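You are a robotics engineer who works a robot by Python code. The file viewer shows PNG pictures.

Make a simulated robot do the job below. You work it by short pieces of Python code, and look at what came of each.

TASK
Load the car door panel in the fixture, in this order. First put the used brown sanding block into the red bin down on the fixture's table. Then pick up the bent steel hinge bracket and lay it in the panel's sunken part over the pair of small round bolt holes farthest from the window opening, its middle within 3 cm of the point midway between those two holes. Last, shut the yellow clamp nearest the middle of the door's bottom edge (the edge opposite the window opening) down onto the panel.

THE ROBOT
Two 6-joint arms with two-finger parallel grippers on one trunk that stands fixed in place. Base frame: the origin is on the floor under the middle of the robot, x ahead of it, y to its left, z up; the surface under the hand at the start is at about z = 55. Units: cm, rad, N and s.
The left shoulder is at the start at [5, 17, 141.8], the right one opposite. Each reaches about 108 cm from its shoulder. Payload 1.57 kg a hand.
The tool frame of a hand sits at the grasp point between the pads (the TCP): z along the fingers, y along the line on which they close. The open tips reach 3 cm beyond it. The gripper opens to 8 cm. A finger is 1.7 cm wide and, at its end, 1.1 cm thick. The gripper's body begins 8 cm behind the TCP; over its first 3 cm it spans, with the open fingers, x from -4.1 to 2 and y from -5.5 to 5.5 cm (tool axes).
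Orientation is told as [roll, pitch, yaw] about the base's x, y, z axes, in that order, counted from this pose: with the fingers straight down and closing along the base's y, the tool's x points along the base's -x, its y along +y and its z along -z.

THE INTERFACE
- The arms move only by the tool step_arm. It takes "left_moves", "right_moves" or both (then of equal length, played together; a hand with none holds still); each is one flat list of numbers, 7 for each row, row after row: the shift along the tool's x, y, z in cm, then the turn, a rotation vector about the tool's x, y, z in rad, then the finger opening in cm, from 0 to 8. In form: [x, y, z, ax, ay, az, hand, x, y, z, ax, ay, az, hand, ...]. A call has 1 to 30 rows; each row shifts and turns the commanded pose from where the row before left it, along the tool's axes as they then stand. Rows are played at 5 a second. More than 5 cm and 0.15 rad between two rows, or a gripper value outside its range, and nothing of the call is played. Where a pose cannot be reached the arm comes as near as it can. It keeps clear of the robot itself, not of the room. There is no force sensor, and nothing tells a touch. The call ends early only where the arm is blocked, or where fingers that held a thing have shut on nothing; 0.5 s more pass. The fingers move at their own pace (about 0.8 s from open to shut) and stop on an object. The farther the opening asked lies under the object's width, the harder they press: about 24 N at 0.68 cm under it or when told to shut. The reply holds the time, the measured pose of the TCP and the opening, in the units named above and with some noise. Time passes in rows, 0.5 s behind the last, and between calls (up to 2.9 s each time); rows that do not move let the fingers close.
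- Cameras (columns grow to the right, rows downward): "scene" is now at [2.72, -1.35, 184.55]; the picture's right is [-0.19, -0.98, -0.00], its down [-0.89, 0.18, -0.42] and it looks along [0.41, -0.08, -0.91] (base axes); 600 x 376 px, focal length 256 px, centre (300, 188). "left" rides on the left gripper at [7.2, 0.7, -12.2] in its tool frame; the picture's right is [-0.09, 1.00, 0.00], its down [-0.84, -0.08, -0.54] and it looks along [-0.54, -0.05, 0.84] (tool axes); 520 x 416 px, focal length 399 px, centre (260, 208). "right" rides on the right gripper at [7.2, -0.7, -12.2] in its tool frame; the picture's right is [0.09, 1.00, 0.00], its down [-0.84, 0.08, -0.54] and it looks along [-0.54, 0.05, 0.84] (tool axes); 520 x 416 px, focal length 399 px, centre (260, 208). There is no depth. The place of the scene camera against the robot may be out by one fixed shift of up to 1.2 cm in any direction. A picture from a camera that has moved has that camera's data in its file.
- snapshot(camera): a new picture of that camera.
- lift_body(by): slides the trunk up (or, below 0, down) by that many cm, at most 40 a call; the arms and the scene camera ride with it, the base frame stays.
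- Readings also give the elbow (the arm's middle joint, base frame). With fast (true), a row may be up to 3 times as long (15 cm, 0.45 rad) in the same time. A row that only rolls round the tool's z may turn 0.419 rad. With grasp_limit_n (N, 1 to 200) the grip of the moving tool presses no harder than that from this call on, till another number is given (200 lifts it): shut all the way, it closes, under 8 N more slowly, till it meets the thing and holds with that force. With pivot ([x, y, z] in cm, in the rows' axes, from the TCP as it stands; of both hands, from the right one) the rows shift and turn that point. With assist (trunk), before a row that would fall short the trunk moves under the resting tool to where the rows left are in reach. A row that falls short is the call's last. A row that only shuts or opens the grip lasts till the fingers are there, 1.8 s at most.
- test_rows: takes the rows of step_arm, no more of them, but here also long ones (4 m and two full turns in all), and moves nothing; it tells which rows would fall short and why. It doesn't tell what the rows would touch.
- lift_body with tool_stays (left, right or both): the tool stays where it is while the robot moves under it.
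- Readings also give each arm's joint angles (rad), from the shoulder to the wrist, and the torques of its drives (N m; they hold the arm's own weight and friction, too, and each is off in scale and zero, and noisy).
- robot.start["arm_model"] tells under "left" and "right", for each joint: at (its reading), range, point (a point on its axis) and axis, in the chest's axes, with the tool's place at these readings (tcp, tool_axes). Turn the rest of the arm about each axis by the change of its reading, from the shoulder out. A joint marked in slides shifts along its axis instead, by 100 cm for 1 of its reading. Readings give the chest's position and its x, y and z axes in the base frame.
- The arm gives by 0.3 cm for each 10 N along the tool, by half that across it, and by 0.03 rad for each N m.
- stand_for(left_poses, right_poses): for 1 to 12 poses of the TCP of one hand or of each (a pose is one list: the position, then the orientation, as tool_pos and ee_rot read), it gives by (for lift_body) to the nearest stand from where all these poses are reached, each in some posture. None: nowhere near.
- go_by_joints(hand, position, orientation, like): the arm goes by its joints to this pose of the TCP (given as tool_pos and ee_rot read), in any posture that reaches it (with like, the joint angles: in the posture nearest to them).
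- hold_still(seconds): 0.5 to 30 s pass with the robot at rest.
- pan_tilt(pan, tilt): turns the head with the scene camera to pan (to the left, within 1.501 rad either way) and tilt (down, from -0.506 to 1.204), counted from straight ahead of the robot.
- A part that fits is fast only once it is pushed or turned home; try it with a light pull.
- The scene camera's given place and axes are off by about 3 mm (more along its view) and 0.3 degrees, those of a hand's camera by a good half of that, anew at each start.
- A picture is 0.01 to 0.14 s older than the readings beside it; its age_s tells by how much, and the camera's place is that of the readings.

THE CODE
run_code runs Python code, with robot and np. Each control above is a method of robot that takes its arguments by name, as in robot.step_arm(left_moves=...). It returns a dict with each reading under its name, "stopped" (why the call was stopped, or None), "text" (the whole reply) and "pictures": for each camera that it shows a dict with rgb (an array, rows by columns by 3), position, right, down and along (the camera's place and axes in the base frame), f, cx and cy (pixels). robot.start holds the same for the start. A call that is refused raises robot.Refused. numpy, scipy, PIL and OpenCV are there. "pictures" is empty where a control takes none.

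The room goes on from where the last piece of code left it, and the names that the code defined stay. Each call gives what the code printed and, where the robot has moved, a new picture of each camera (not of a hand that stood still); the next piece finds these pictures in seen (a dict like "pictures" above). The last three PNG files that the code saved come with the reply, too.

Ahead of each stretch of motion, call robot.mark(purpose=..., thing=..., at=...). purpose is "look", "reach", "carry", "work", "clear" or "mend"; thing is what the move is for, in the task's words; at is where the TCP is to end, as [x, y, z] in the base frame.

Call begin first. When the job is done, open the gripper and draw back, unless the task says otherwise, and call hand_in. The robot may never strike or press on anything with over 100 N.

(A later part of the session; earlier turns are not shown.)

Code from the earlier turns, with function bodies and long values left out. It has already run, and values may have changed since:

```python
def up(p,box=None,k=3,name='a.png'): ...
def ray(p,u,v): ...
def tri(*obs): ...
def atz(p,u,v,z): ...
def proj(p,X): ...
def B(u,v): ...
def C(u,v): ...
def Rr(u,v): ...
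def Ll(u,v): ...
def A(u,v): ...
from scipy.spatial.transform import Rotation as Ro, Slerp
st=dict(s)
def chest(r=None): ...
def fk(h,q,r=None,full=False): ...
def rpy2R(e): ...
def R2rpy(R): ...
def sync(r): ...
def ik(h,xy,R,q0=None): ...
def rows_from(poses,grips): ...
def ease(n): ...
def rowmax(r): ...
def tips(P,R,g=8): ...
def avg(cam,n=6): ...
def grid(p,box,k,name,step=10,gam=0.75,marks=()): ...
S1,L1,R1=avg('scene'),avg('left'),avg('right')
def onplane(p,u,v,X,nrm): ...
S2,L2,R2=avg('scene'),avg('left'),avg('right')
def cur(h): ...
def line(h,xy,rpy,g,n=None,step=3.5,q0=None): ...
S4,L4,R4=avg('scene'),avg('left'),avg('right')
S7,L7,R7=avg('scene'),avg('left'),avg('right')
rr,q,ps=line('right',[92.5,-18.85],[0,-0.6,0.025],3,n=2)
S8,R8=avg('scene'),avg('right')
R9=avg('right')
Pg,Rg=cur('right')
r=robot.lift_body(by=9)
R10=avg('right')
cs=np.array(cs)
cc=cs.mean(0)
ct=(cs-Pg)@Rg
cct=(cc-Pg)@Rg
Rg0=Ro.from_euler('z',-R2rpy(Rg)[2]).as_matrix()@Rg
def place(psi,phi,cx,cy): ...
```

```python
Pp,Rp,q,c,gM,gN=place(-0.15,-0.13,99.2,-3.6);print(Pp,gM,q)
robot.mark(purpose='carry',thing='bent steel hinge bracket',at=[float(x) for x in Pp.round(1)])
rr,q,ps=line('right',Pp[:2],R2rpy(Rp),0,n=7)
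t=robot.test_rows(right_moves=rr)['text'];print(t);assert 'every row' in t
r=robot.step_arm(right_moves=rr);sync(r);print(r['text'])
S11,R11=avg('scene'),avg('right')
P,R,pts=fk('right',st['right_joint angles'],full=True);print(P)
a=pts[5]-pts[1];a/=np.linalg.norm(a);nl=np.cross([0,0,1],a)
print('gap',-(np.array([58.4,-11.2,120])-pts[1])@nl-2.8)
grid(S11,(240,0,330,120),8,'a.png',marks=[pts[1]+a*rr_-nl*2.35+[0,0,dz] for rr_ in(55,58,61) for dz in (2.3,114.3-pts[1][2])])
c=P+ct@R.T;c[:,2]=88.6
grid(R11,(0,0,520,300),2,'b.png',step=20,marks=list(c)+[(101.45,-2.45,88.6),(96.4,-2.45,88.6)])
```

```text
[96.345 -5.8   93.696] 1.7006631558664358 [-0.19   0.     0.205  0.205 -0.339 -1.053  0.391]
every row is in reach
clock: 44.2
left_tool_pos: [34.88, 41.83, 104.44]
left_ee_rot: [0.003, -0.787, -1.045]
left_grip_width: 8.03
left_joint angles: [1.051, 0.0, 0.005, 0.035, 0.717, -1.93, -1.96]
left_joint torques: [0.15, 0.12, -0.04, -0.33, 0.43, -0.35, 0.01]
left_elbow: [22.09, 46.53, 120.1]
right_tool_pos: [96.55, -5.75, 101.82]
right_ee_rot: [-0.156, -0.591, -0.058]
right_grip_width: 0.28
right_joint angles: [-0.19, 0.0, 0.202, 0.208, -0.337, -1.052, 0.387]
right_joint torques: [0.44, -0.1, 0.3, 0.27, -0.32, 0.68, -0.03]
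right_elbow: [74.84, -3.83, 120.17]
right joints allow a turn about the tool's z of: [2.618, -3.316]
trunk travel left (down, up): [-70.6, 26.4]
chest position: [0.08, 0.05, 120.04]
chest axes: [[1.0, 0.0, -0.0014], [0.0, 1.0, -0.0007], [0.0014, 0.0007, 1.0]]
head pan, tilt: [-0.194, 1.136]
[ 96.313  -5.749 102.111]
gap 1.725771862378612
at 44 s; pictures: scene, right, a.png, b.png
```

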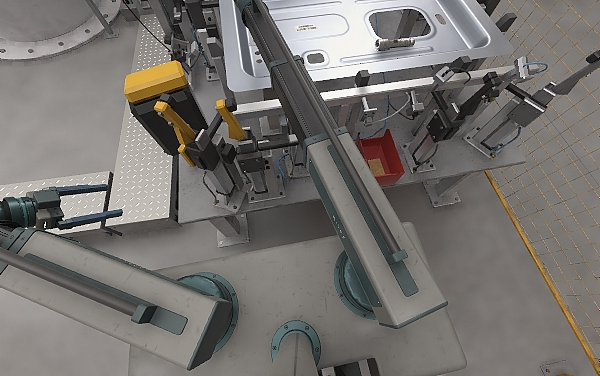

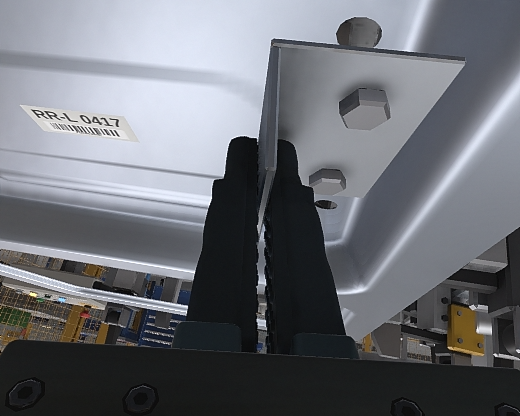

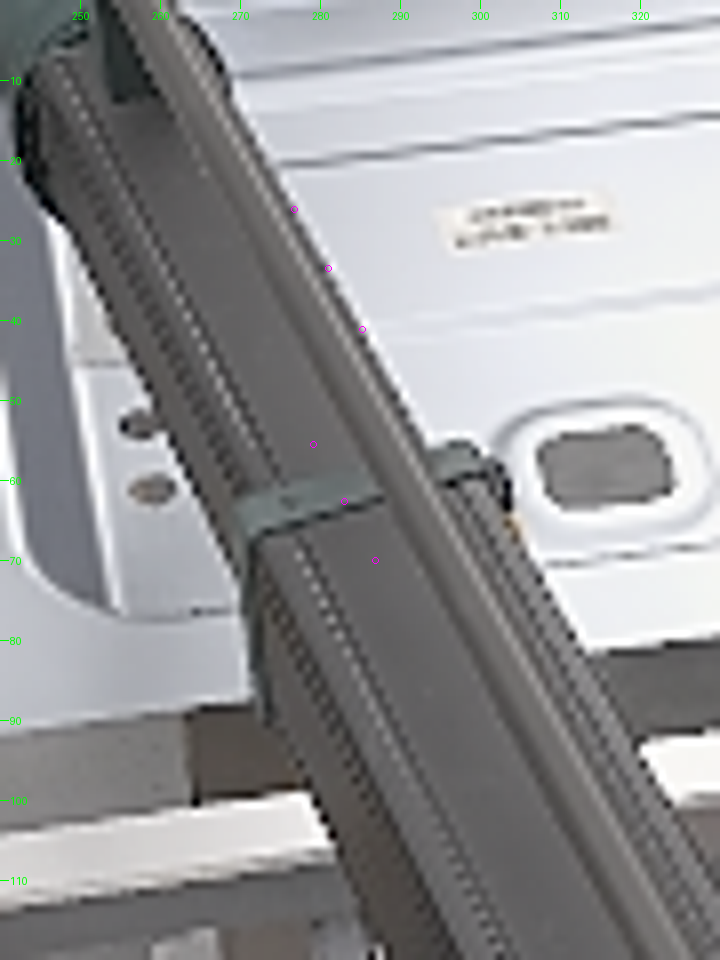

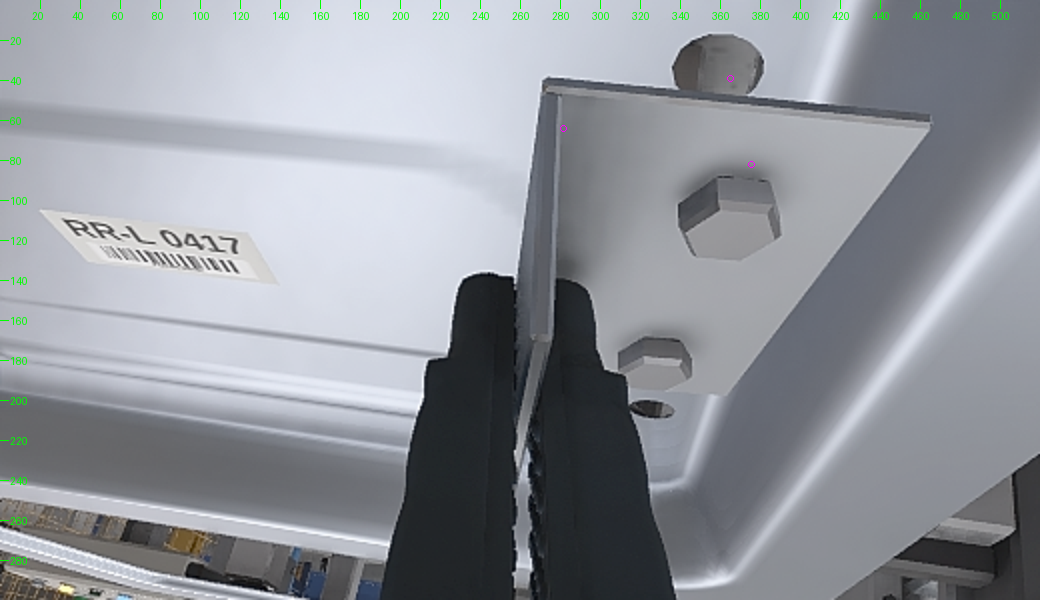

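```python
print('near hole',atz(R11,358.5,33.5,88.6))
r=robot.lift_body(by=-8.3);sync(r);print(r['text'])
R12=avg('right');S12=avg('scene');grid(R12,(200,10,520,300),3,'a.png');grid(S12,(230,0,330,110),7,'b.png')
```

```text
near hole [101.09  -2.89  88.6 ]
clock: 45.7
left_tool_pos: [34.82, 41.77, 96.17]
left_ee_rot: [0.004, -0.788, -1.047]
left_grip_width: 8.03
left_joint angles: [1.051, 0.0, 0.005, 0.035, 0.716, -1.93, -1.96]
left_joint torques: [-0.28, 0.11, 0.09, 0.24, 0.38, -0.29, 0.01]
left_elbow: [21.69, 46.46, 112.22]
right_tool_pos: [96.66, -5.77, 93.59]
right_ee_rot: [-0.156, -0.589, -0.058]
right_grip_width: 0.28
right_joint angles: [-0.188, 0.0, 0.202, 0.208, -0.335, -1.052, 0.386]
right_joint torques: [-0.44, -0.09, 0.06, 0.26, -0.46, 0.64, 0.02]
right_elbow: [74.85, -3.5, 112.02]
trunk travel left (down, up): [-62.3, 34.7]
chest position: [0.2, 0.1, 111.81]
chest axes: [[1.0, 0.0, -0.0015], [0.0, 1.0, -0.0007], [0.0015, 0.0007, 1.0]]
head pan, tilt: [-0.194, 1.136]
at 46 s; pictures: scene, right, left, a.png, b.png
```

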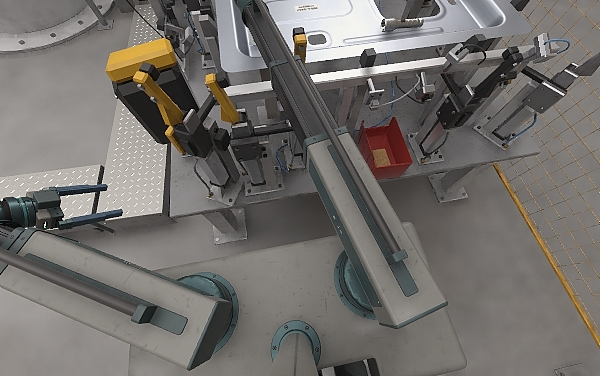

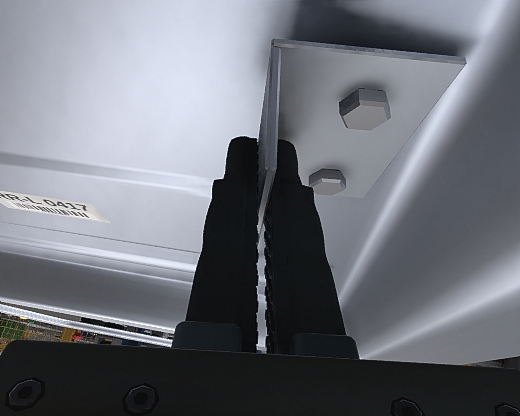

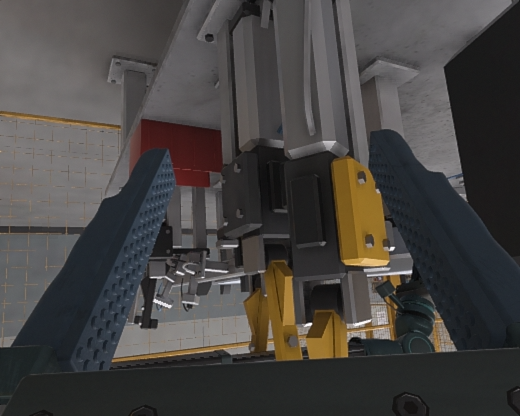

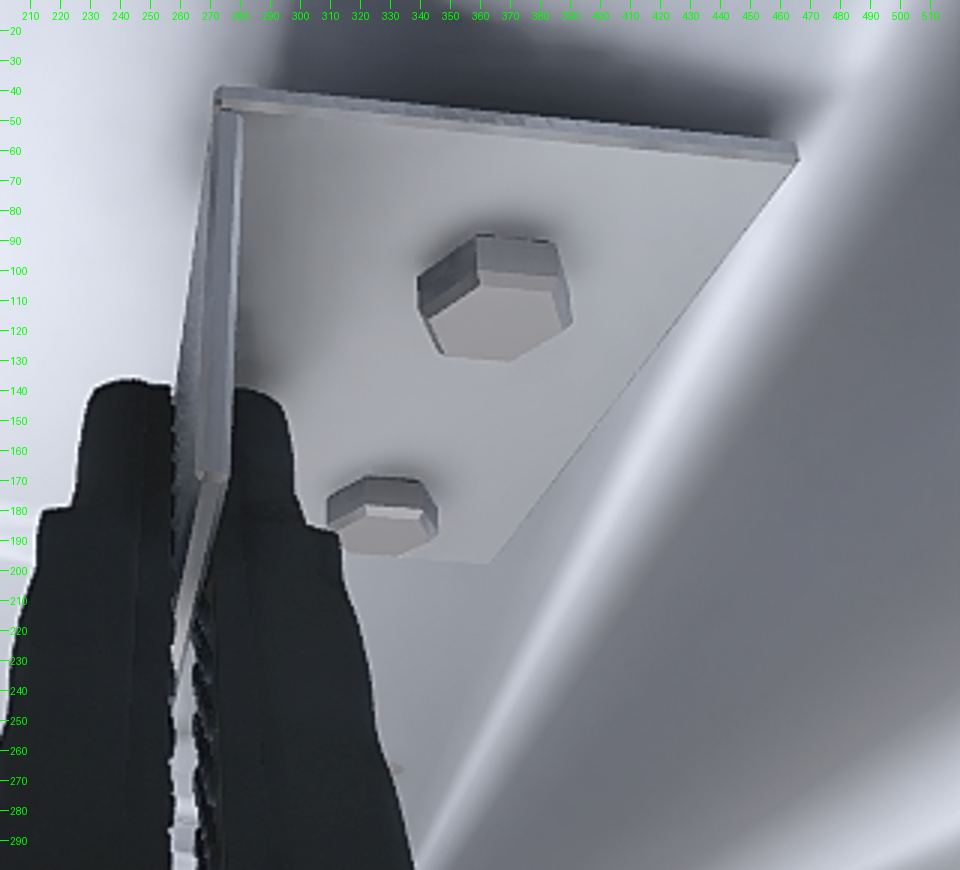

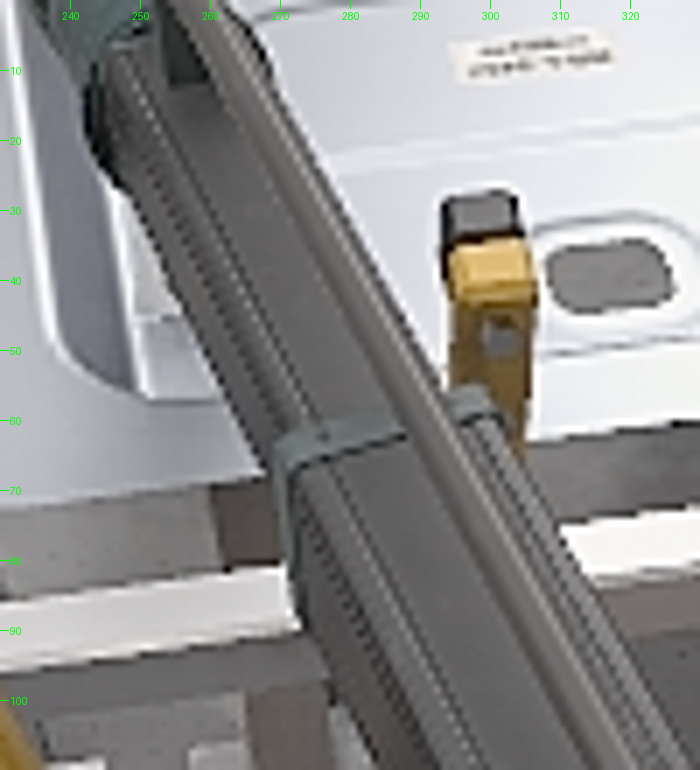

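```python
robot.mark(purpose='clear',thing='bent steel hinge bracket',at=[96.5,-5.8,106])
r=robot.step_arm(right_moves=[0,0,0,0,0,0,1.5, 0,0,0,0,0,0,3.2]);sync(r);print(r['stopped'],r['right_tool_pos'],r['right_grip_width'])
R13=avg('right',3);grid(R13,(150,0,520,300),3,'a.png')
r=robot.lift_body(by=12.2);sync(r);print(r['text'])
S14,R14,L14=avg('scene'),avg('right'),avg('left')
grid(S14,(235,40,325,150),9,'b.png',marks=[(101.6,-2.42,88.6),(96.5,-2.42,88.6)])
grid(L14,(215,150,295,320),7,'c.png',gam=0.55)
```

```text
None [96.64, -5.74, 93.61] 3.16
clock: 49.0
left_tool_pos: [34.95, 41.83, 108.33]
left_ee_rot: [0.005, -0.786, -1.048]
left_grip_width: 8.03
left_joint angles: [1.051, 0.0, 0.005, 0.035, 0.716, -1.93, -1.96]
left_joint torques: [0.23, 0.13, 0.09, 0.35, 0.48, -0.48, 0.01]
left_elbow: [21.9, 46.43, 124.21]
right_tool_pos: [96.63, -5.77, 105.92]
right_ee_rot: [-0.155, -0.589, -0.061]
right_grip_width: 3.16
right_joint angles: [-0.188, 0.0, 0.202, 0.208, -0.333, -1.051, 0.387]
right_joint torques: [0.54, -0.12, 0.16, -0.14, -0.35, 0.53, -0.05]
right_elbow: [74.43, -3.71, 124.16]
trunk travel left (down, up): [-74.5, 22.5]
chest position: [0.07, 0.03, 123.94]
chest axes: [[1.0, 0.0, -0.0012], [0.0, 1.0, -0.0008], [0.0012, 0.0008, 1.0]]
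head pan, tilt: [-0.194, 1.136]
at 49 s; pictures: scene, right, left, a.png, b.png, c.png
```

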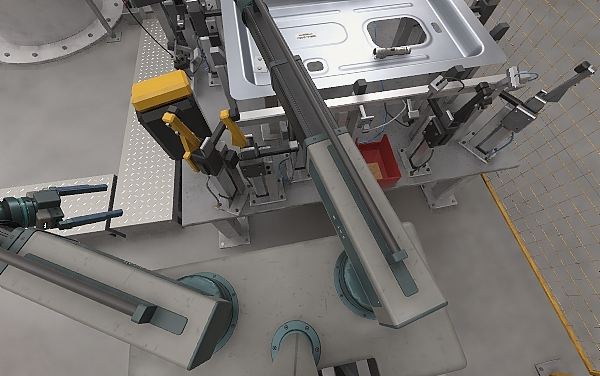

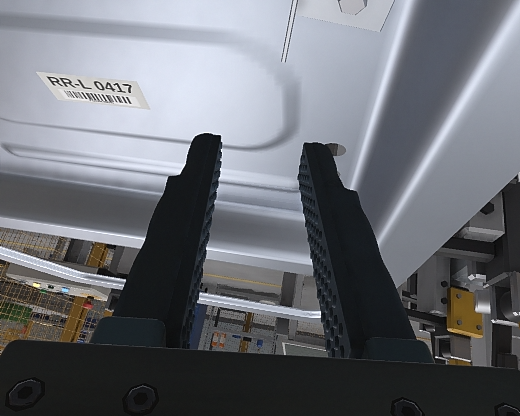

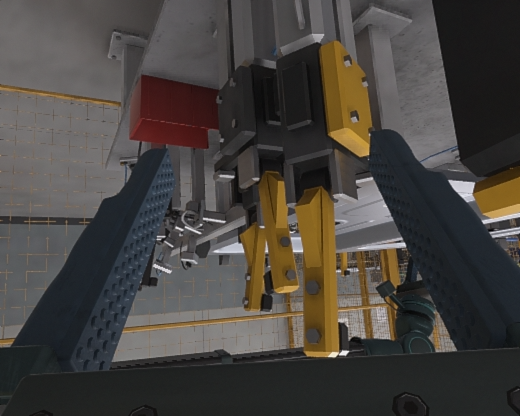

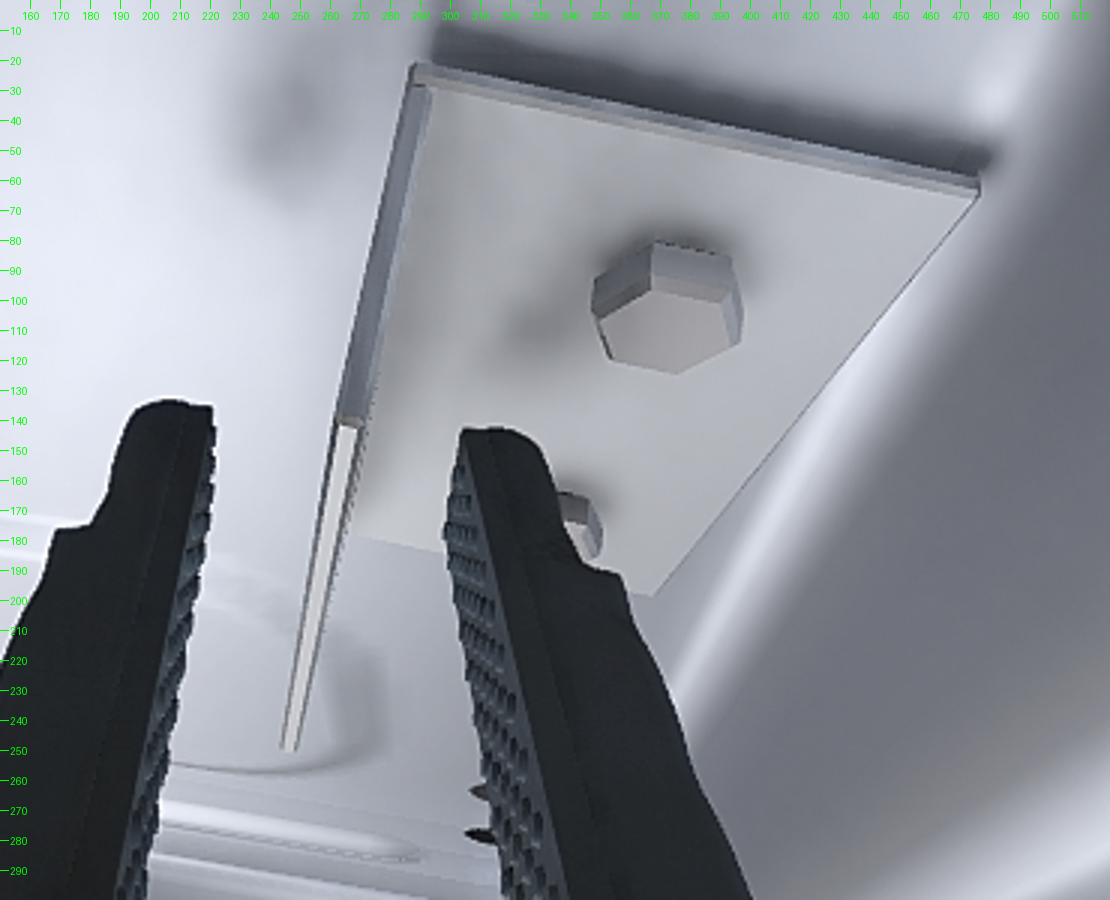

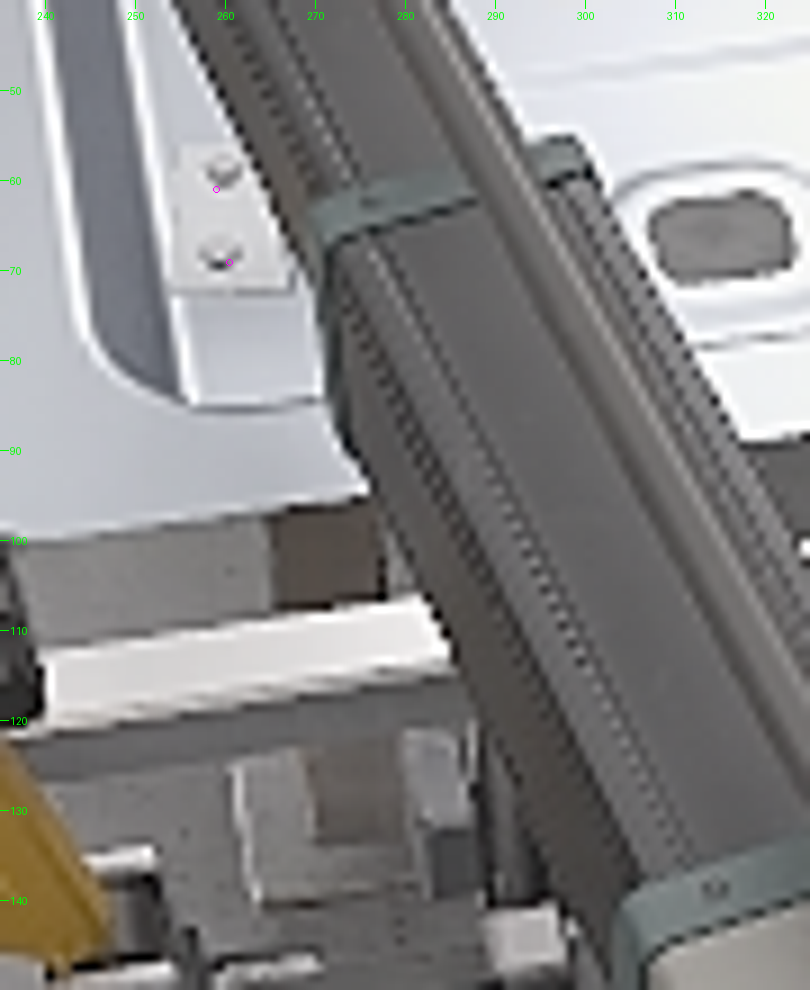

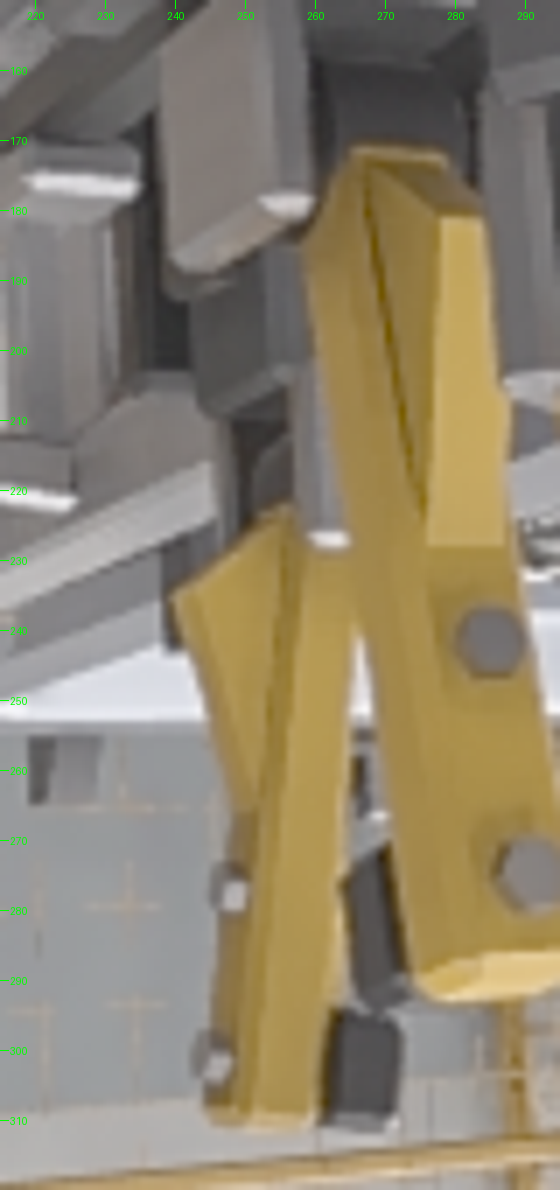

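```python
print('bracket',[atz(R13,*uv,89.3) for uv in [(286,27),(476,65),(367,198)]],atz(R14,380,31,89.05),atz(R14,283,62,93.2))
print('cheek',tri((S2,291,105),(L14,260,227)),tri((S8,290,82),(L14,260,227)))
for z in(99,99.5): print(z,[atz(S8,*uv,z) for uv in [(288.5,71),(290.5,83),(305.5,69),(307.5,81)]],[atz(S2,*uv,z) for uv in [(289,95),(291,105.5),(305,93),(307,103)]])
b1=tri((S8,301.3,45),(S2,300.8,77.7),(L14,244.5,301.3),(L1,239.3,203));b2=tri((S8,300.7,59),(S2,300.5,87.6),(L14,247.3,277),(L1,241.7,181));print(b1,b2)
print('side',[onplane(L14,*uv,[0,-11.1,0],[0,1,0]) for uv in [(250.5,309),(260,309),(257,226),(265.5,232),(262,294.5),(272,295),(271.3,309.5)]])
print('hub',[onplane(L14,*uv,[0,-11.5,0],[0,1,0]) for uv in [(251,219),(256,211)]])
print('N hub',[atz(S2,*uv,96.3) for uv in [(239,143.3),(252,142),(250.5,129.3)]],'N anvil',tri((S2,293,139),(L14,226.5,176.3),(L1,221,85)))
grid(S8,(215,55,325,150),10,'a.png',gam=0.6)
grid(S4,(180,0,330,100),7,'b.png',gam=0.6)
```

```text
bracket [array([93.08, -5.73, 89.3 ]), array([93.97,  0.35, 89.3 ]), array([104.06,  -1.31,  89.3 ])] [103.98  -1.19  89.05] [103.25  -7.12  93.2 ]
cheek (array([61.16, -9.81, 99.83]), [0.03, 0.03]) (array([61.04, -9.74, 99.76]), [0.15, 0.15])
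99 [array([ 66.16, -10.24,  99.  ]), array([61.23, -9.95, 99.  ]), array([ 66.01, -15.41,  99.  ]), array([ 61.05, -14.99,  99.  ])] [array([ 66.29, -10.05,  99.  ]), array([61.68, -9.89, 99.  ]), array([ 66.13, -15.48,  99.  ]), array([ 61.72, -15.24,  99.  ])]
99.5 [array([ 65.58, -10.15,  99.5 ]), array([60.69, -9.87, 99.5 ]), array([ 65.43, -15.28,  99.5 ]), array([ 60.52, -14.86,  99.5 ])] [array([65.8 , -9.98, 99.5 ]), array([61.23, -9.82, 99.5 ]), array([ 65.64, -15.37,  99.5 ]), array([ 61.26, -15.13,  99.5 ])]
(array([ 58.43, -12.46, 112.78]), [0.16, 0.12, 0.05, 0.24]) (array([ 59.23, -12.51, 108.46]), [0.25, 0.09, 0.14, 0.22])
side [array([ 58.88, -11.1 , 114.19]), array([ 60.73, -11.1 , 114.33]), array([ 61.24, -11.1 ,  99.42]), array([ 62.92, -11.1 , 100.54]), array([ 61.31, -11.1 , 111.86]), array([ 63.33, -11.1 , 112.07]), array([ 62.97, -11.1 , 114.59])]
hub [array([ 60.29, -11.5 ,  98.04]), array([ 61.44, -11.5 ,  96.48])]
N hub [array([52.12,  8.59, 96.3 ]), array([51.82,  4.51, 96.3 ]), array([56.85,  4.41, 96.3 ])] N anvil (array([54.67, -9.01, 90.95]), [0.34, 0.12, 0.28])
at 49 s; pictures: a.png, b.png
```

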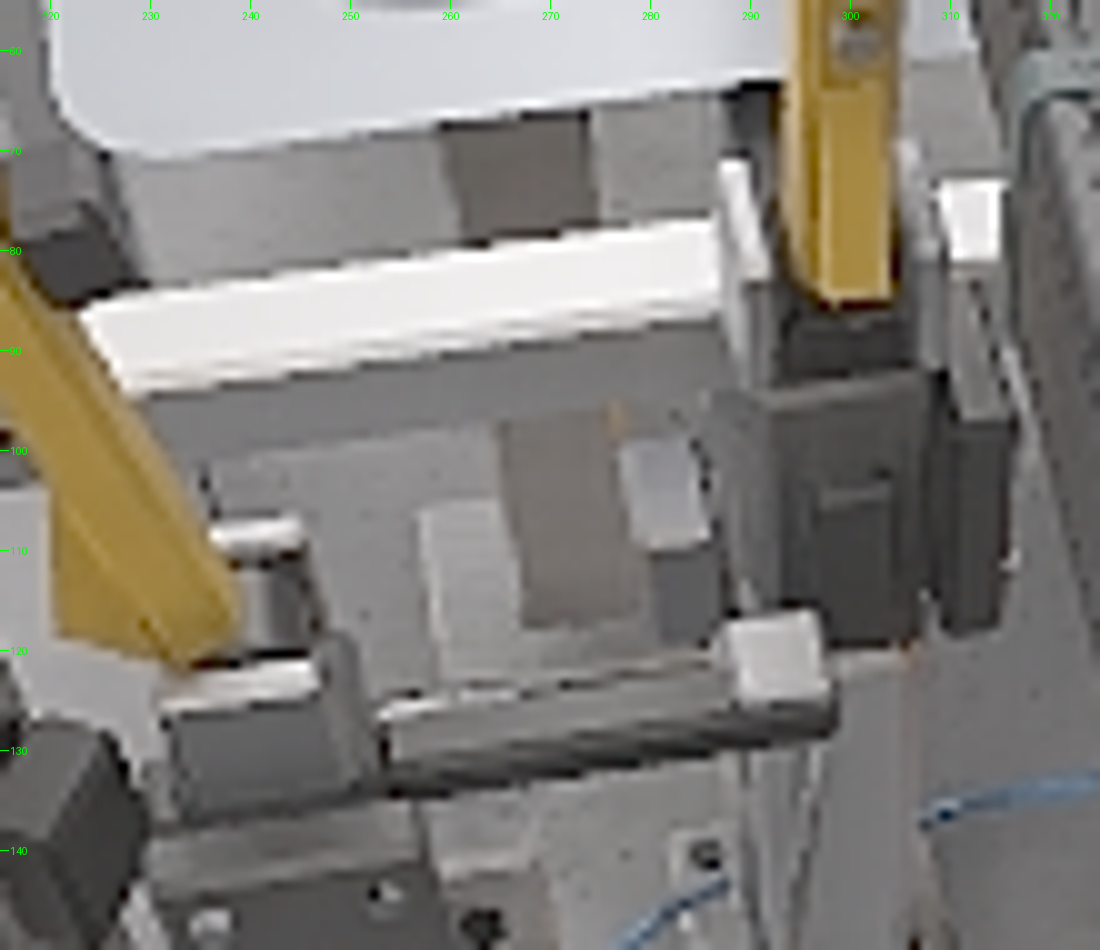

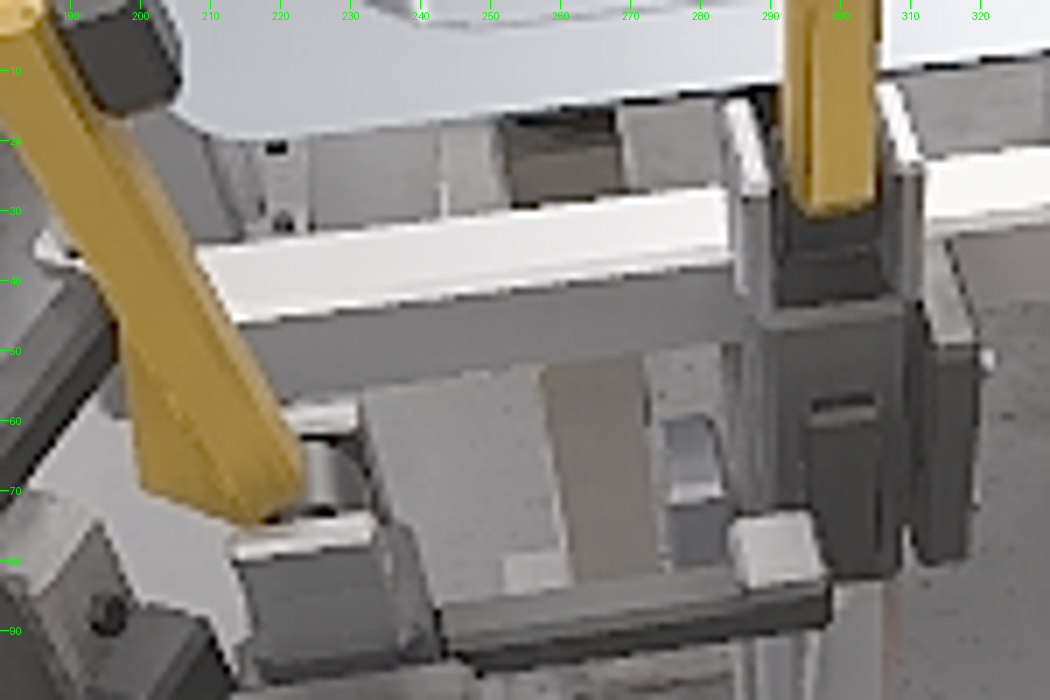

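```python
Pa,Ra,pts=fk('right',st['right_joint angles'],full=True);zax=pts[5][2];sh=pts[1]
def tip_pose(T,h,q0):
    a=np.arccos(min(1,(zax-T[2])/25.0));R=rpy2R([0,-a,h]);q=ik('right',np.array(T)-3*R[:,2],R,q0);return q
H=np.array([62.9,-12.55,98.3]);S_=12.9
def arc_T(th,h,off=0):
    u=np.array([np.cos(th),0,np.sin(th)]);nn=np.array([-np.sin(th),0,np.cos(th)]);c=H+S_*u+1.15*nn;T=c.copy()
    for i in range(4):
        a=np.arccos(min(1,(zax-T[2])/25.0));R=rpy2R([0,-a,h]);d=R.T@(-nn)
        sup=0.8*abs(d[0])+0.5*abs(d[1])+0.6*np.hypot(d[1],d[2])-0.6*d[2]
        T=c+nn*(sup+off)
    return T
Tpre=arc_T(np.radians(100),0.95,2.8);print(Tpre)
T0=Pa+3*Ra[:,2];ctrl=np.array([T0[:2],[80,-21],[47,-28],Tpre[:2]])
Rpre=rpy2R([0,-np.arccos((zax-Tpre[2])/25),0.95]);sl=Slerp([0,1],Ro.from_matrix([Ra,Rpre]))
n=18;q=np.array(st['right_joint angles']);ps=[(Pa,Ra)]
lo=np.array([58,-14.1,98]);hi=np.array([63.8,-11,114.7])
body=np.array([[0,0,z] for z in(3,0,-4)]+[[x,y,z] for x in(-4.1,2) for y in(-5.5,5.5) for z in(-8,-12)]+[[9.2,-.7,-13],[7,-.7,-11]])
for t in ease(n)[1:]:
    xy=(1-t)**3*ctrl[0]+3*t*(1-t)**2*ctrl[1]+3*t*t*(1-t)*ctrl[2]+t**3*ctrl[3]
    R=sl(min(1,1-(1-t)**1.6)).as_matrix();q=ik('right',xy-3*R[:2,2],R,q);P,R=fk('right',q);ps.append((P,R))
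    X=P+body@R.T;d=np.linalg.norm(np.maximum(0,np.maximum(lo-X,X-hi)),axis=1).min()
    print((P+3*R[:,2]).round(1),q[[0,2,4,5,6]].round(2),round(d,1))
rr=rows_from(ps,[0]*n);print(rowmax(rr),robot.test_rows(right_moves=rr)['text'])
```

```text
[ 55.711 -12.55  110.131]
[ 96.2  -7.8 103.7] [-0.16  0.19 -0.28 -1.01  0.3 ] 16.5
[ 93.8  -9.5 104. ] [-0.13  0.17 -0.2  -0.96  0.19] 13.3
[ 90.9 -11.3 104.3] [-0.09  0.16 -0.1  -0.92  0.05] 10.1
[ 87.5 -13.3 104.7] [-0.04  0.13  0.03 -0.89 -0.13] 6.9
[ 83.7 -15.2 105.1] [ 0.02  0.11  0.18 -0.88 -0.32] 6.2
[ 79.5 -17.  105.7] [ 0.09  0.09  0.33 -0.89 -0.53] 3.1
[ 75.2 -18.6 106.2] [ 0.16  0.07  0.48 -0.93 -0.73] 3.1
[ 70.9 -19.9 106.8] [ 0.23  0.06  0.61 -1.   -0.91] 4.3
[ 66.8 -20.7 107.4] [ 0.3   0.04  0.72 -1.08 -1.06] 6.0
[ 63.1 -21.2 108. ] [ 0.36  0.03  0.79 -1.16 -1.19] 7.1
[ 60.  -21.2 108.5] [ 0.41  0.02  0.85 -1.24 -1.28] 7.1
[ 57.5 -20.8 108.9] [ 0.44  0.01  0.89 -1.31 -1.35] 6.7
[ 55.7 -19.9 109.3] [ 0.45  0.01  0.92 -1.35 -1.4 ] 6.2
[ 54.7 -18.7 109.6] [ 0.44  0.    0.94 -1.38 -1.42] 5.7
[ 54.3 -17.2 109.9] [ 0.42  0.    0.95 -1.38 -1.43] 4.8
[ 54.5 -15.6 110. ] [ 0.39  0.    0.96 -1.37 -1.43] 3.8
[ 55.  -14.  110.1] [ 0.35  0.    0.96 -1.34 -1.41] 3.0
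[ 55.7 -12.5 110.1] [ 0.31  0.    0.96 -1.32 -1.39] 2.3
(18, np.float64(4.69), np.float64(0.1)) right hand would fall short: row 15 (row 15: joint 2, 3 at its end (1 is at the shoulder); short by 1.6 cm and 0.035 rad; another posture of the arm reaches the last pose; with assist the robot looks for a place from which the rows are in reach)
at 49 s; pictures: scene
```

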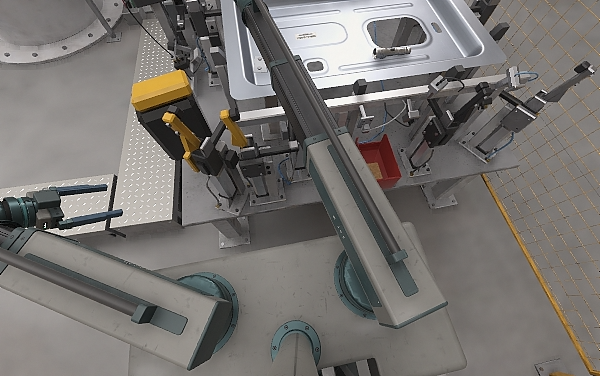

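```python
h0=1.1
Tpre=arc_T(np.radians(100),h0,2.6)
ctrl=np.array([T0[:2],[86,-25],[48,-26],Tpre[:2]])
Rpre=rpy2R([0,-np.arccos((zax-Tpre[2])/25),h0]);sl=Slerp([0,1],Ro.from_matrix([Ra,Rpre]))
n=19;q=np.array(st['right_joint angles']);ps=[(Pa,Ra)];ds=[];es=[]
for t in ease(n)[1:]:
    xy=(1-t)**3*ctrl[0]+3*t*(1-t)**2*ctrl[1]+3*t*t*(1-t)*ctrl[2]+t**3*ctrl[3]
    R=sl(min(1,1-(1-t)**1.6)).as_matrix();q=ik('right',xy-3*R[:2,2],R,q);P,R=fk('right',q);ps.append((P,R))
    X=P+body@R.T;ds.append(np.linalg.norm(np.maximum(0,np.maximum(lo-X,X-hi)),axis=1).min());es.append(200*q[2])
print(np.round(ds,1),np.round(es,1))
rr=rows_from(ps,[0]*n);t=robot.test_rows(right_moves=rr)['text'];print(rowmax(rr),t)
if 'every row' in t and rowmax(rr)[1]<5 and min(ds[:-3])>3.4:
    robot.mark(purpose='reach',thing='yellow clamp',at=[float(x) for x in ps[-1][0].round(1)])
    r=robot.step_arm(right_moves=rr);sync(r);print(r['text'],ps[-1][0])
    S15,R15,L15=avg('scene'),avg('right'),avg('left')
    mk=[b1[0],b2[0],H+[0,-3.2,0],(59.8,-13.8,114.4)]
    grid(R15,(0,0,520,370),2,'a.png',step=20,marks=mk);grid(L15,(170,190,300,330),7,'b.png');grid(S15,(270,50,350,140),9,'c.png')
```

```text
[17.  14.6 12.3 10.1  9.5  7.5  6.1  6.6  6.7  8.   7.5  7.   6.2  5.4
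  4.7  4.   3.3  2.7  2.2] [38.8 36.2 33.2 30.  26.6 23.3 20.1 17.  14.3 11.8  9.6  7.7  6.2  5.
  4.2  3.7  3.6  3.7  3.9]
(19, np.float64(4.31), np.float64(0.105)) every row is in reach
clock: 52.3
left_tool_pos: [34.86, 41.84, 108.3]
left_ee_rot: [0.003, -0.789, -1.049]
left_grip_width: 8.03
left_joint angles: [1.051, 0.0, 0.005, 0.035, 0.717, -1.932, -1.96]
left_joint torques: [0.43, 0.11, -0.23, -0.21, 0.43, -0.38, 0.0]
left_elbow: [21.9, 46.43, 124.21]
right_tool_pos: [65.96, -23.23, 109.55]
right_ee_rot: [0.023, -0.859, 0.708]
right_grip_width: 0.0
right_joint angles: [0.344, 0.0, 0.056, 0.061, 0.798, -1.208, -1.218]
right_joint torques: [-0.34, -0.1, 0.22, 0.35, 0.58, 0.29, 0.03]
right_elbow: [44.03, -30.92, 124.04]
right hand out of reach, approached as far as the arm can: row 11 (row 11: the arm can't take that pose from this posture; short by 3.5 cm and 0.087 rad)
right joints allow a turn about the tool's z of: [4.189, -1.745]
trunk travel left (down, up): [-74.5, 22.5]
chest position: [0.04, 0.13, 124.01]
chest axes: [[1.0, 0.0, -0.0007], [0.0, 1.0, -0.0003], [0.0007, 0.0003, 1.0]]
head pan, tilt: [-0.194, 1.136] [ 54.713 -14.773 111.837]
at 52 s; pictures: scene, right, a.png, b.png, c.png
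```

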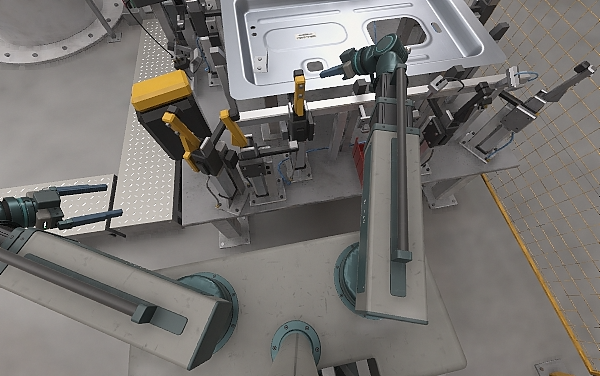

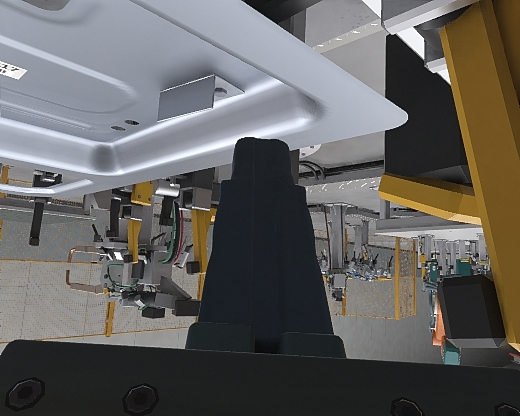

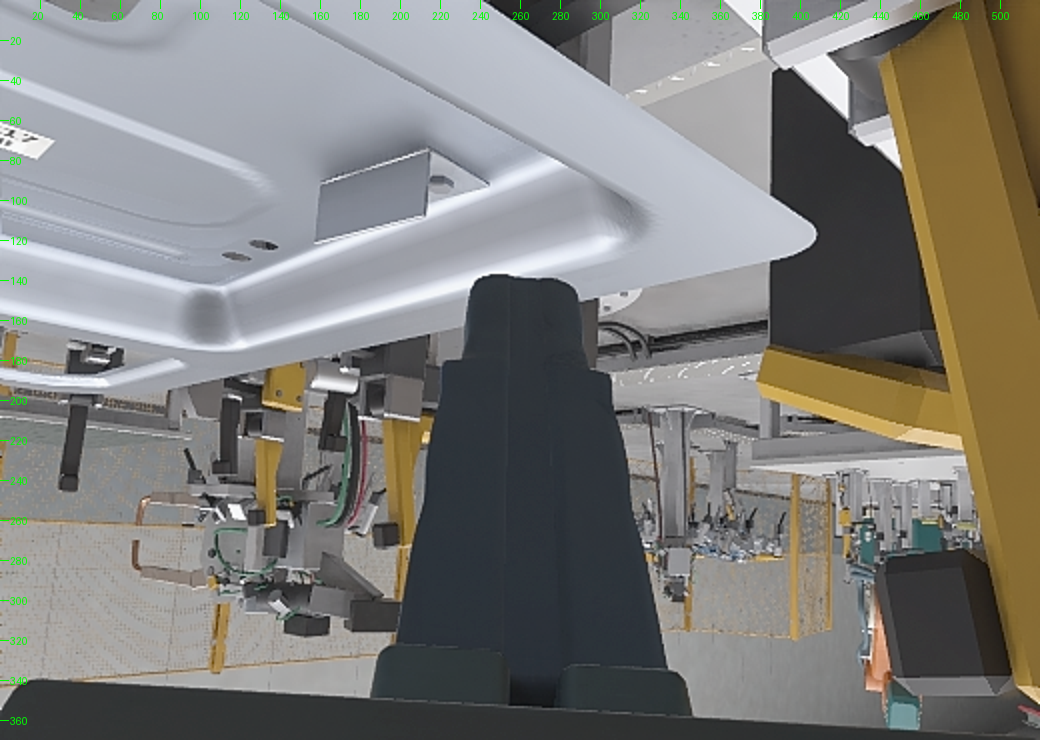

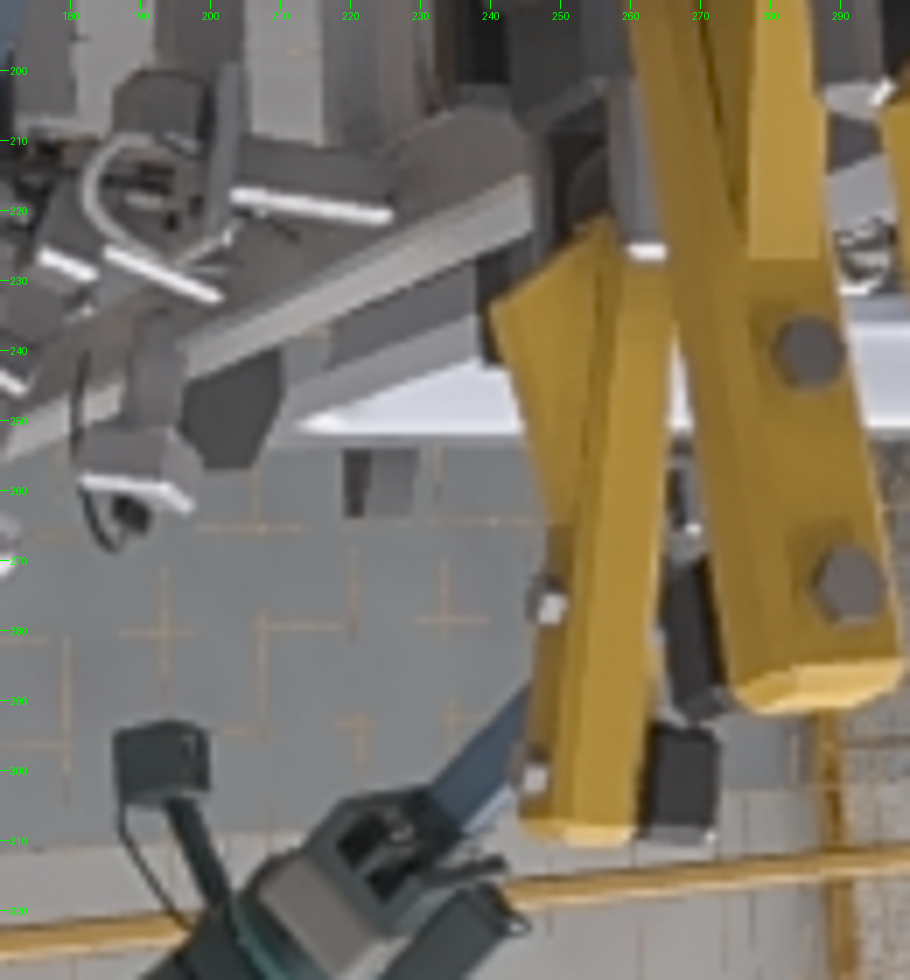

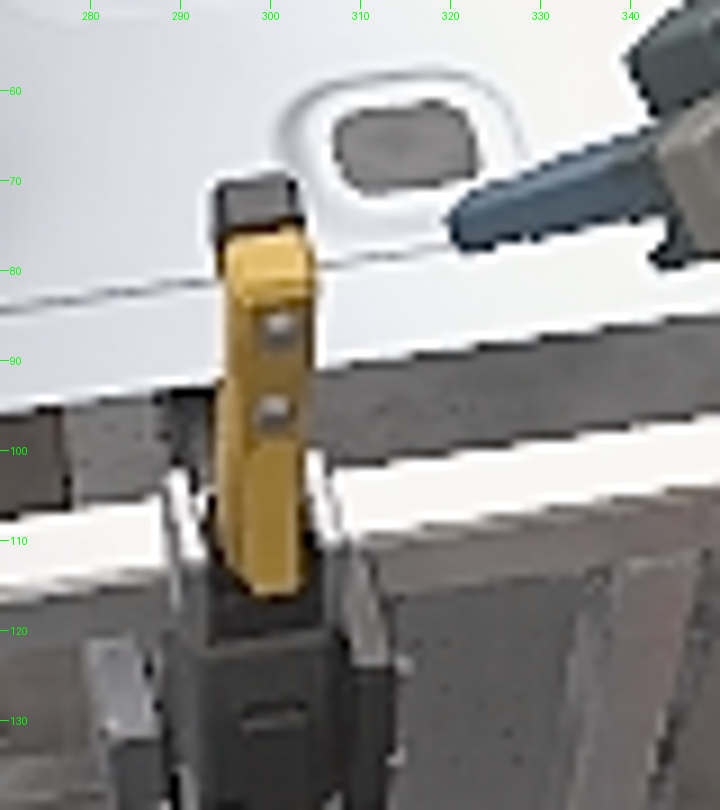

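```python
print([onplane(R15,*uv,[0,y,0],[0,1,0]) for uv,y in [((443,28),-13.6),((512,345),-13.6),((448,281),-13.6),((463,338),-13.6),((503,338),-13.8),((487,0),-13.7),((386,27),-15.3),((430,68),-10)]])
print('bracket',[atz(R15,*uv,z) for uv,z in [((214,74),88.7),((160.5,90.5),88.7),((244,91.5),89)]])
def go_curve(ctrl,Rend,n,g=0):
    Pa,Ra=cur('right');sl=Slerp([0,1],Ro.from_matrix([Ra,Rend]));q=np.array(st['right_joint angles']);ps=[(Pa,Ra)];ds=[];es=[]
    ctrl=np.array([(Pa+3*Ra[:,2])[:2]]+list(ctrl))
    for t in ease(n)[1:]:
        xy=(1-t)**3*ctrl[0]+3*t*(1-t)**2*ctrl[1]+3*t*t*(1-t)*ctrl[2]+t**3*ctrl[3]
        R=sl(min(1,1-(1-t)**1.6)).as_matrix();q=ik('right',xy-3*R[:2,2],R,q);P,R=fk('right',q);ps.append((P,R))
        X=P+body@R.T;ds.append(np.linalg.norm(np.maximum(0,np.maximum(lo-X,X-hi)),axis=1).min());es.append(200*q[2])
    print(np.round(ds,1),np.round(es,1));return rows_from(ps,[g]*n),ps
zax=fk('right',st['right_joint angles'],full=True)[2][5][2]
Tpre=arc_T(np.radians(100),h0,2.6);Rpre=rpy2R([0,-np.arccos((zax-Tpre[2])/25),h0])
rr,ps=go_curve([[60,-21],[54.5,-18],Tpre[:2]],Rpre,8)
t=robot.test_rows(right_moves=rr)['text'];print(rowmax(rr),t)
if 'every row' in t:
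    robot.mark(purpose='reach',thing='yellow clamp',at=[float(x) for x in ps[-1][0].round(1)])
    r=robot.step_arm(right_moves=rr);sync(r);print(r['text'],ps[-1][0])
    S16,R16,L16=avg('scene'),avg('right'),avg('left')
    mk=[b1[0],b2[0],H+[0,-3.2,0],(59.8,-13.8,114.4)]
    grid(R16,(0,0,520,370),2,'a.png',step=20,marks=mk);grid(L16,(170,190,300,330),7,'b.png');grid(S16,(270,50,350,140),9,'c.png')
```

```text
[array([ 63.28, -13.6 ,  99.52]), array([ 60.67, -13.6 , 114.63]), array([ 63.17, -13.6 , 112.21]), array([ 62.56, -13.6 , 114.66]), array([ 60.94, -13.8 , 114.38]), array([ 61.22, -13.7 ,  98.98]), array([ 65.52, -15.3 ,  99.37]), array([ 65.41, -10.  ,  99.53])]
bracket [array([94.32, -4.73, 88.7 ]), array([104.14,  -6.41,  88.7 ]), array([94.59,  0.66, 89.  ])]
[7.5 6.8 6.  4.8 3.5 2.6 2.4 2.2] [10.6  9.3  7.8  6.4  5.2  4.5  4.1  4. ]
(8, np.float64(2.6), np.float64(0.074)) right hand would fall short: row 5 (row 5: the arm can't take that pose from this posture; short by 1.0 cm and 0.035 rad; no clear posture reaches the last pose from here; with assist the robot looks for a place from which the rows are in reach)
at 52 s; pictures: scene
```

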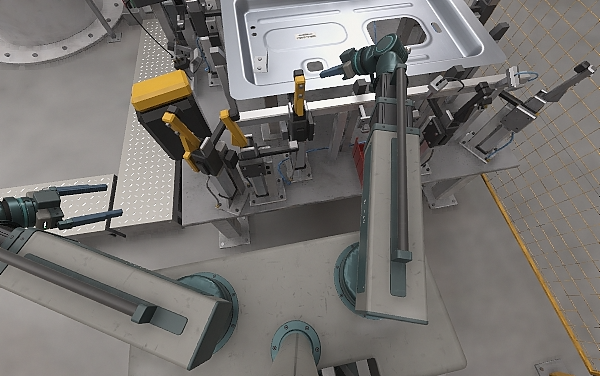

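```python
import time
def okrows(ps,dz):
    pp=[(P+np.array([0,0,d]),R) for (P,R),d in zip(ps,dz)]
    return 'every row' in robot.test_rows(right_moves=rows_from(pp,[0]*(len(pp)-1)))['text']
print(cur('right')[0],R2rpy(cur('right')[1]))
t0=time.time()
dz=[0]
for i in range(1,len(ps)):
    g=dz[-1]+np.arange(-0.3,0.301,0.03);o=np.array([okrows(ps[:i+1],dz+[d]) for d in g])
    print(i,''.join('#' if x else '.' for x in o))
    if not o.any(): break
    dz.append(float(g[o].mean()))
print(np.round(dz,3),time.time()-t0)
```

```text
[ 65.825 -23.027 109.797] [ 0.021 -0.86   0.711]
1 ..###################
2 ..###################
3 .....################
4 ...##################
5 .....################
6 ..###################
7 .####################
8 #####################
[0.    0.03  0.06  0.135 0.18  0.255 0.285 0.3   0.3  ] 25.618722677230835
at 52 s; pictures: scene
```

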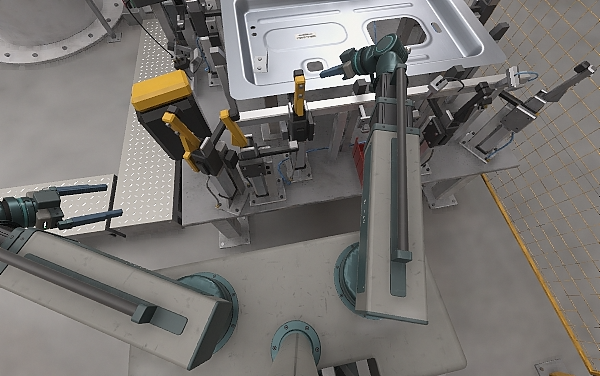

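```python
def centre(ps,verbose=True):
    dz=[0]
    for i in range(1,len(ps)):
        c=None
        for d in (0,.15,-.15,.3,-.3,.5,-.5):
            if okrows(ps[:i+1],dz+[dz[-1]+d]): c=dz[-1]+d;break
        assert c is not None,i
        lim=[]
        for sg in(-1,1):
            a,b=0,1.28
            for k in range(5):
                m=(a+b)/2
                if okrows(ps[:i+1],dz+[c+sg*m]): a=m
                else: b=m
            lim.append(c+sg*(a+b)/2)
        dz.append(float(np.mean(lim)))
        if verbose: print(i,np.round(lim,2),end=' ')
    print();return dz
dz=centre(ps);print(np.round(dz,2))
rr=rows_from([(P+[0,0,d],R) for (P,R),d in zip(ps,dz)],[0]*(len(ps)-1))
t=robot.test_rows(right_moves=rr)['text'];print(t)
if 'every row' in t and max(np.abs(dz))<0.7:
    robot.mark(purpose='reach',thing='yellow clamp',at=[float(x) for x in ps[-1][0].round(1)])
    r=robot.step_arm(right_moves=rr);sync(r);print(r['text'],ps[-1][0],R2rpy(ps[-1][1]),cur('right')[0])
    S16,R16,L16=avg('scene'),avg('right'),avg('left')
    mk=[b1[0],b2[0],H+[0,-3.2,0],(59.8,-13.8,114.4)]
    grid(R16,(0,0,520,370),2,'a.png',step=20,marks=mk);grid(L16,(170,190,300,330),7,'b.png');grid(S16,(270,50,350,140),9,'c.png')
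```

```text
1 [-0.26  0.42] 2 [-0.22  0.42] 3 [-0.12  0.56] 4 [-0.12  0.56] 5 [-0.    0.68] 6 [0.   0.68] 7 [0.   0.68] 8 [-0.04  0.64] 
[0.   0.08 0.1  0.22 0.22 0.34 0.34 0.34 0.3 ]
every row is in reach
clock: 53.4
left_tool_pos: [34.86, 41.84, 108.3]
left_ee_rot: [0.003, -0.789, -1.049]
left_grip_width: 8.03
left_joint angles: [1.051, 0.0, 0.005, 0.035, 0.717, -1.932, -1.96]
left_joint torques: [0.06, 0.12, 0.14, -0.2, 0.43, -0.34, 0.01]
left_elbow: [21.9, 46.43, 124.21]
right_tool_pos: [60.99, -22.63, 110.29]
right_ee_rot: [0.022, -0.897, 0.845]
right_grip_width: 0.0
right_joint angles: [0.398, 0.0, 0.04, 0.045, 0.874, -1.339, -1.365]
right_joint torques: [0.31, -0.09, -0.04, 0.16, 0.79, 0.07, -0.04]
right_elbow: [40.4, -32.04, 124.05]
right hand out of reach, approached as far as the arm can: row 3 (row 3: the arm can't take that pose from this posture; short by 1.7 cm and 0.052 rad)
right joints allow a turn about the tool's z of: [4.363, -1.571]
trunk travel left (down, up): [-74.5, 22.5]
chest position: [0.04, 0.12, 124.01]
chest axes: [[1.0, 0.0, -0.0007], [0.0, 1.0, -0.0003], [0.0007, 0.0003, 1.0]]
head pan, tilt: [-0.194, 1.136] [ 54.715 -14.765 111.828] [-0.    -0.977  1.1  ] [ 60.57  -22.449 110.409]
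at 53 s; pictures: scene, right, a.png, b.png, c.png
```

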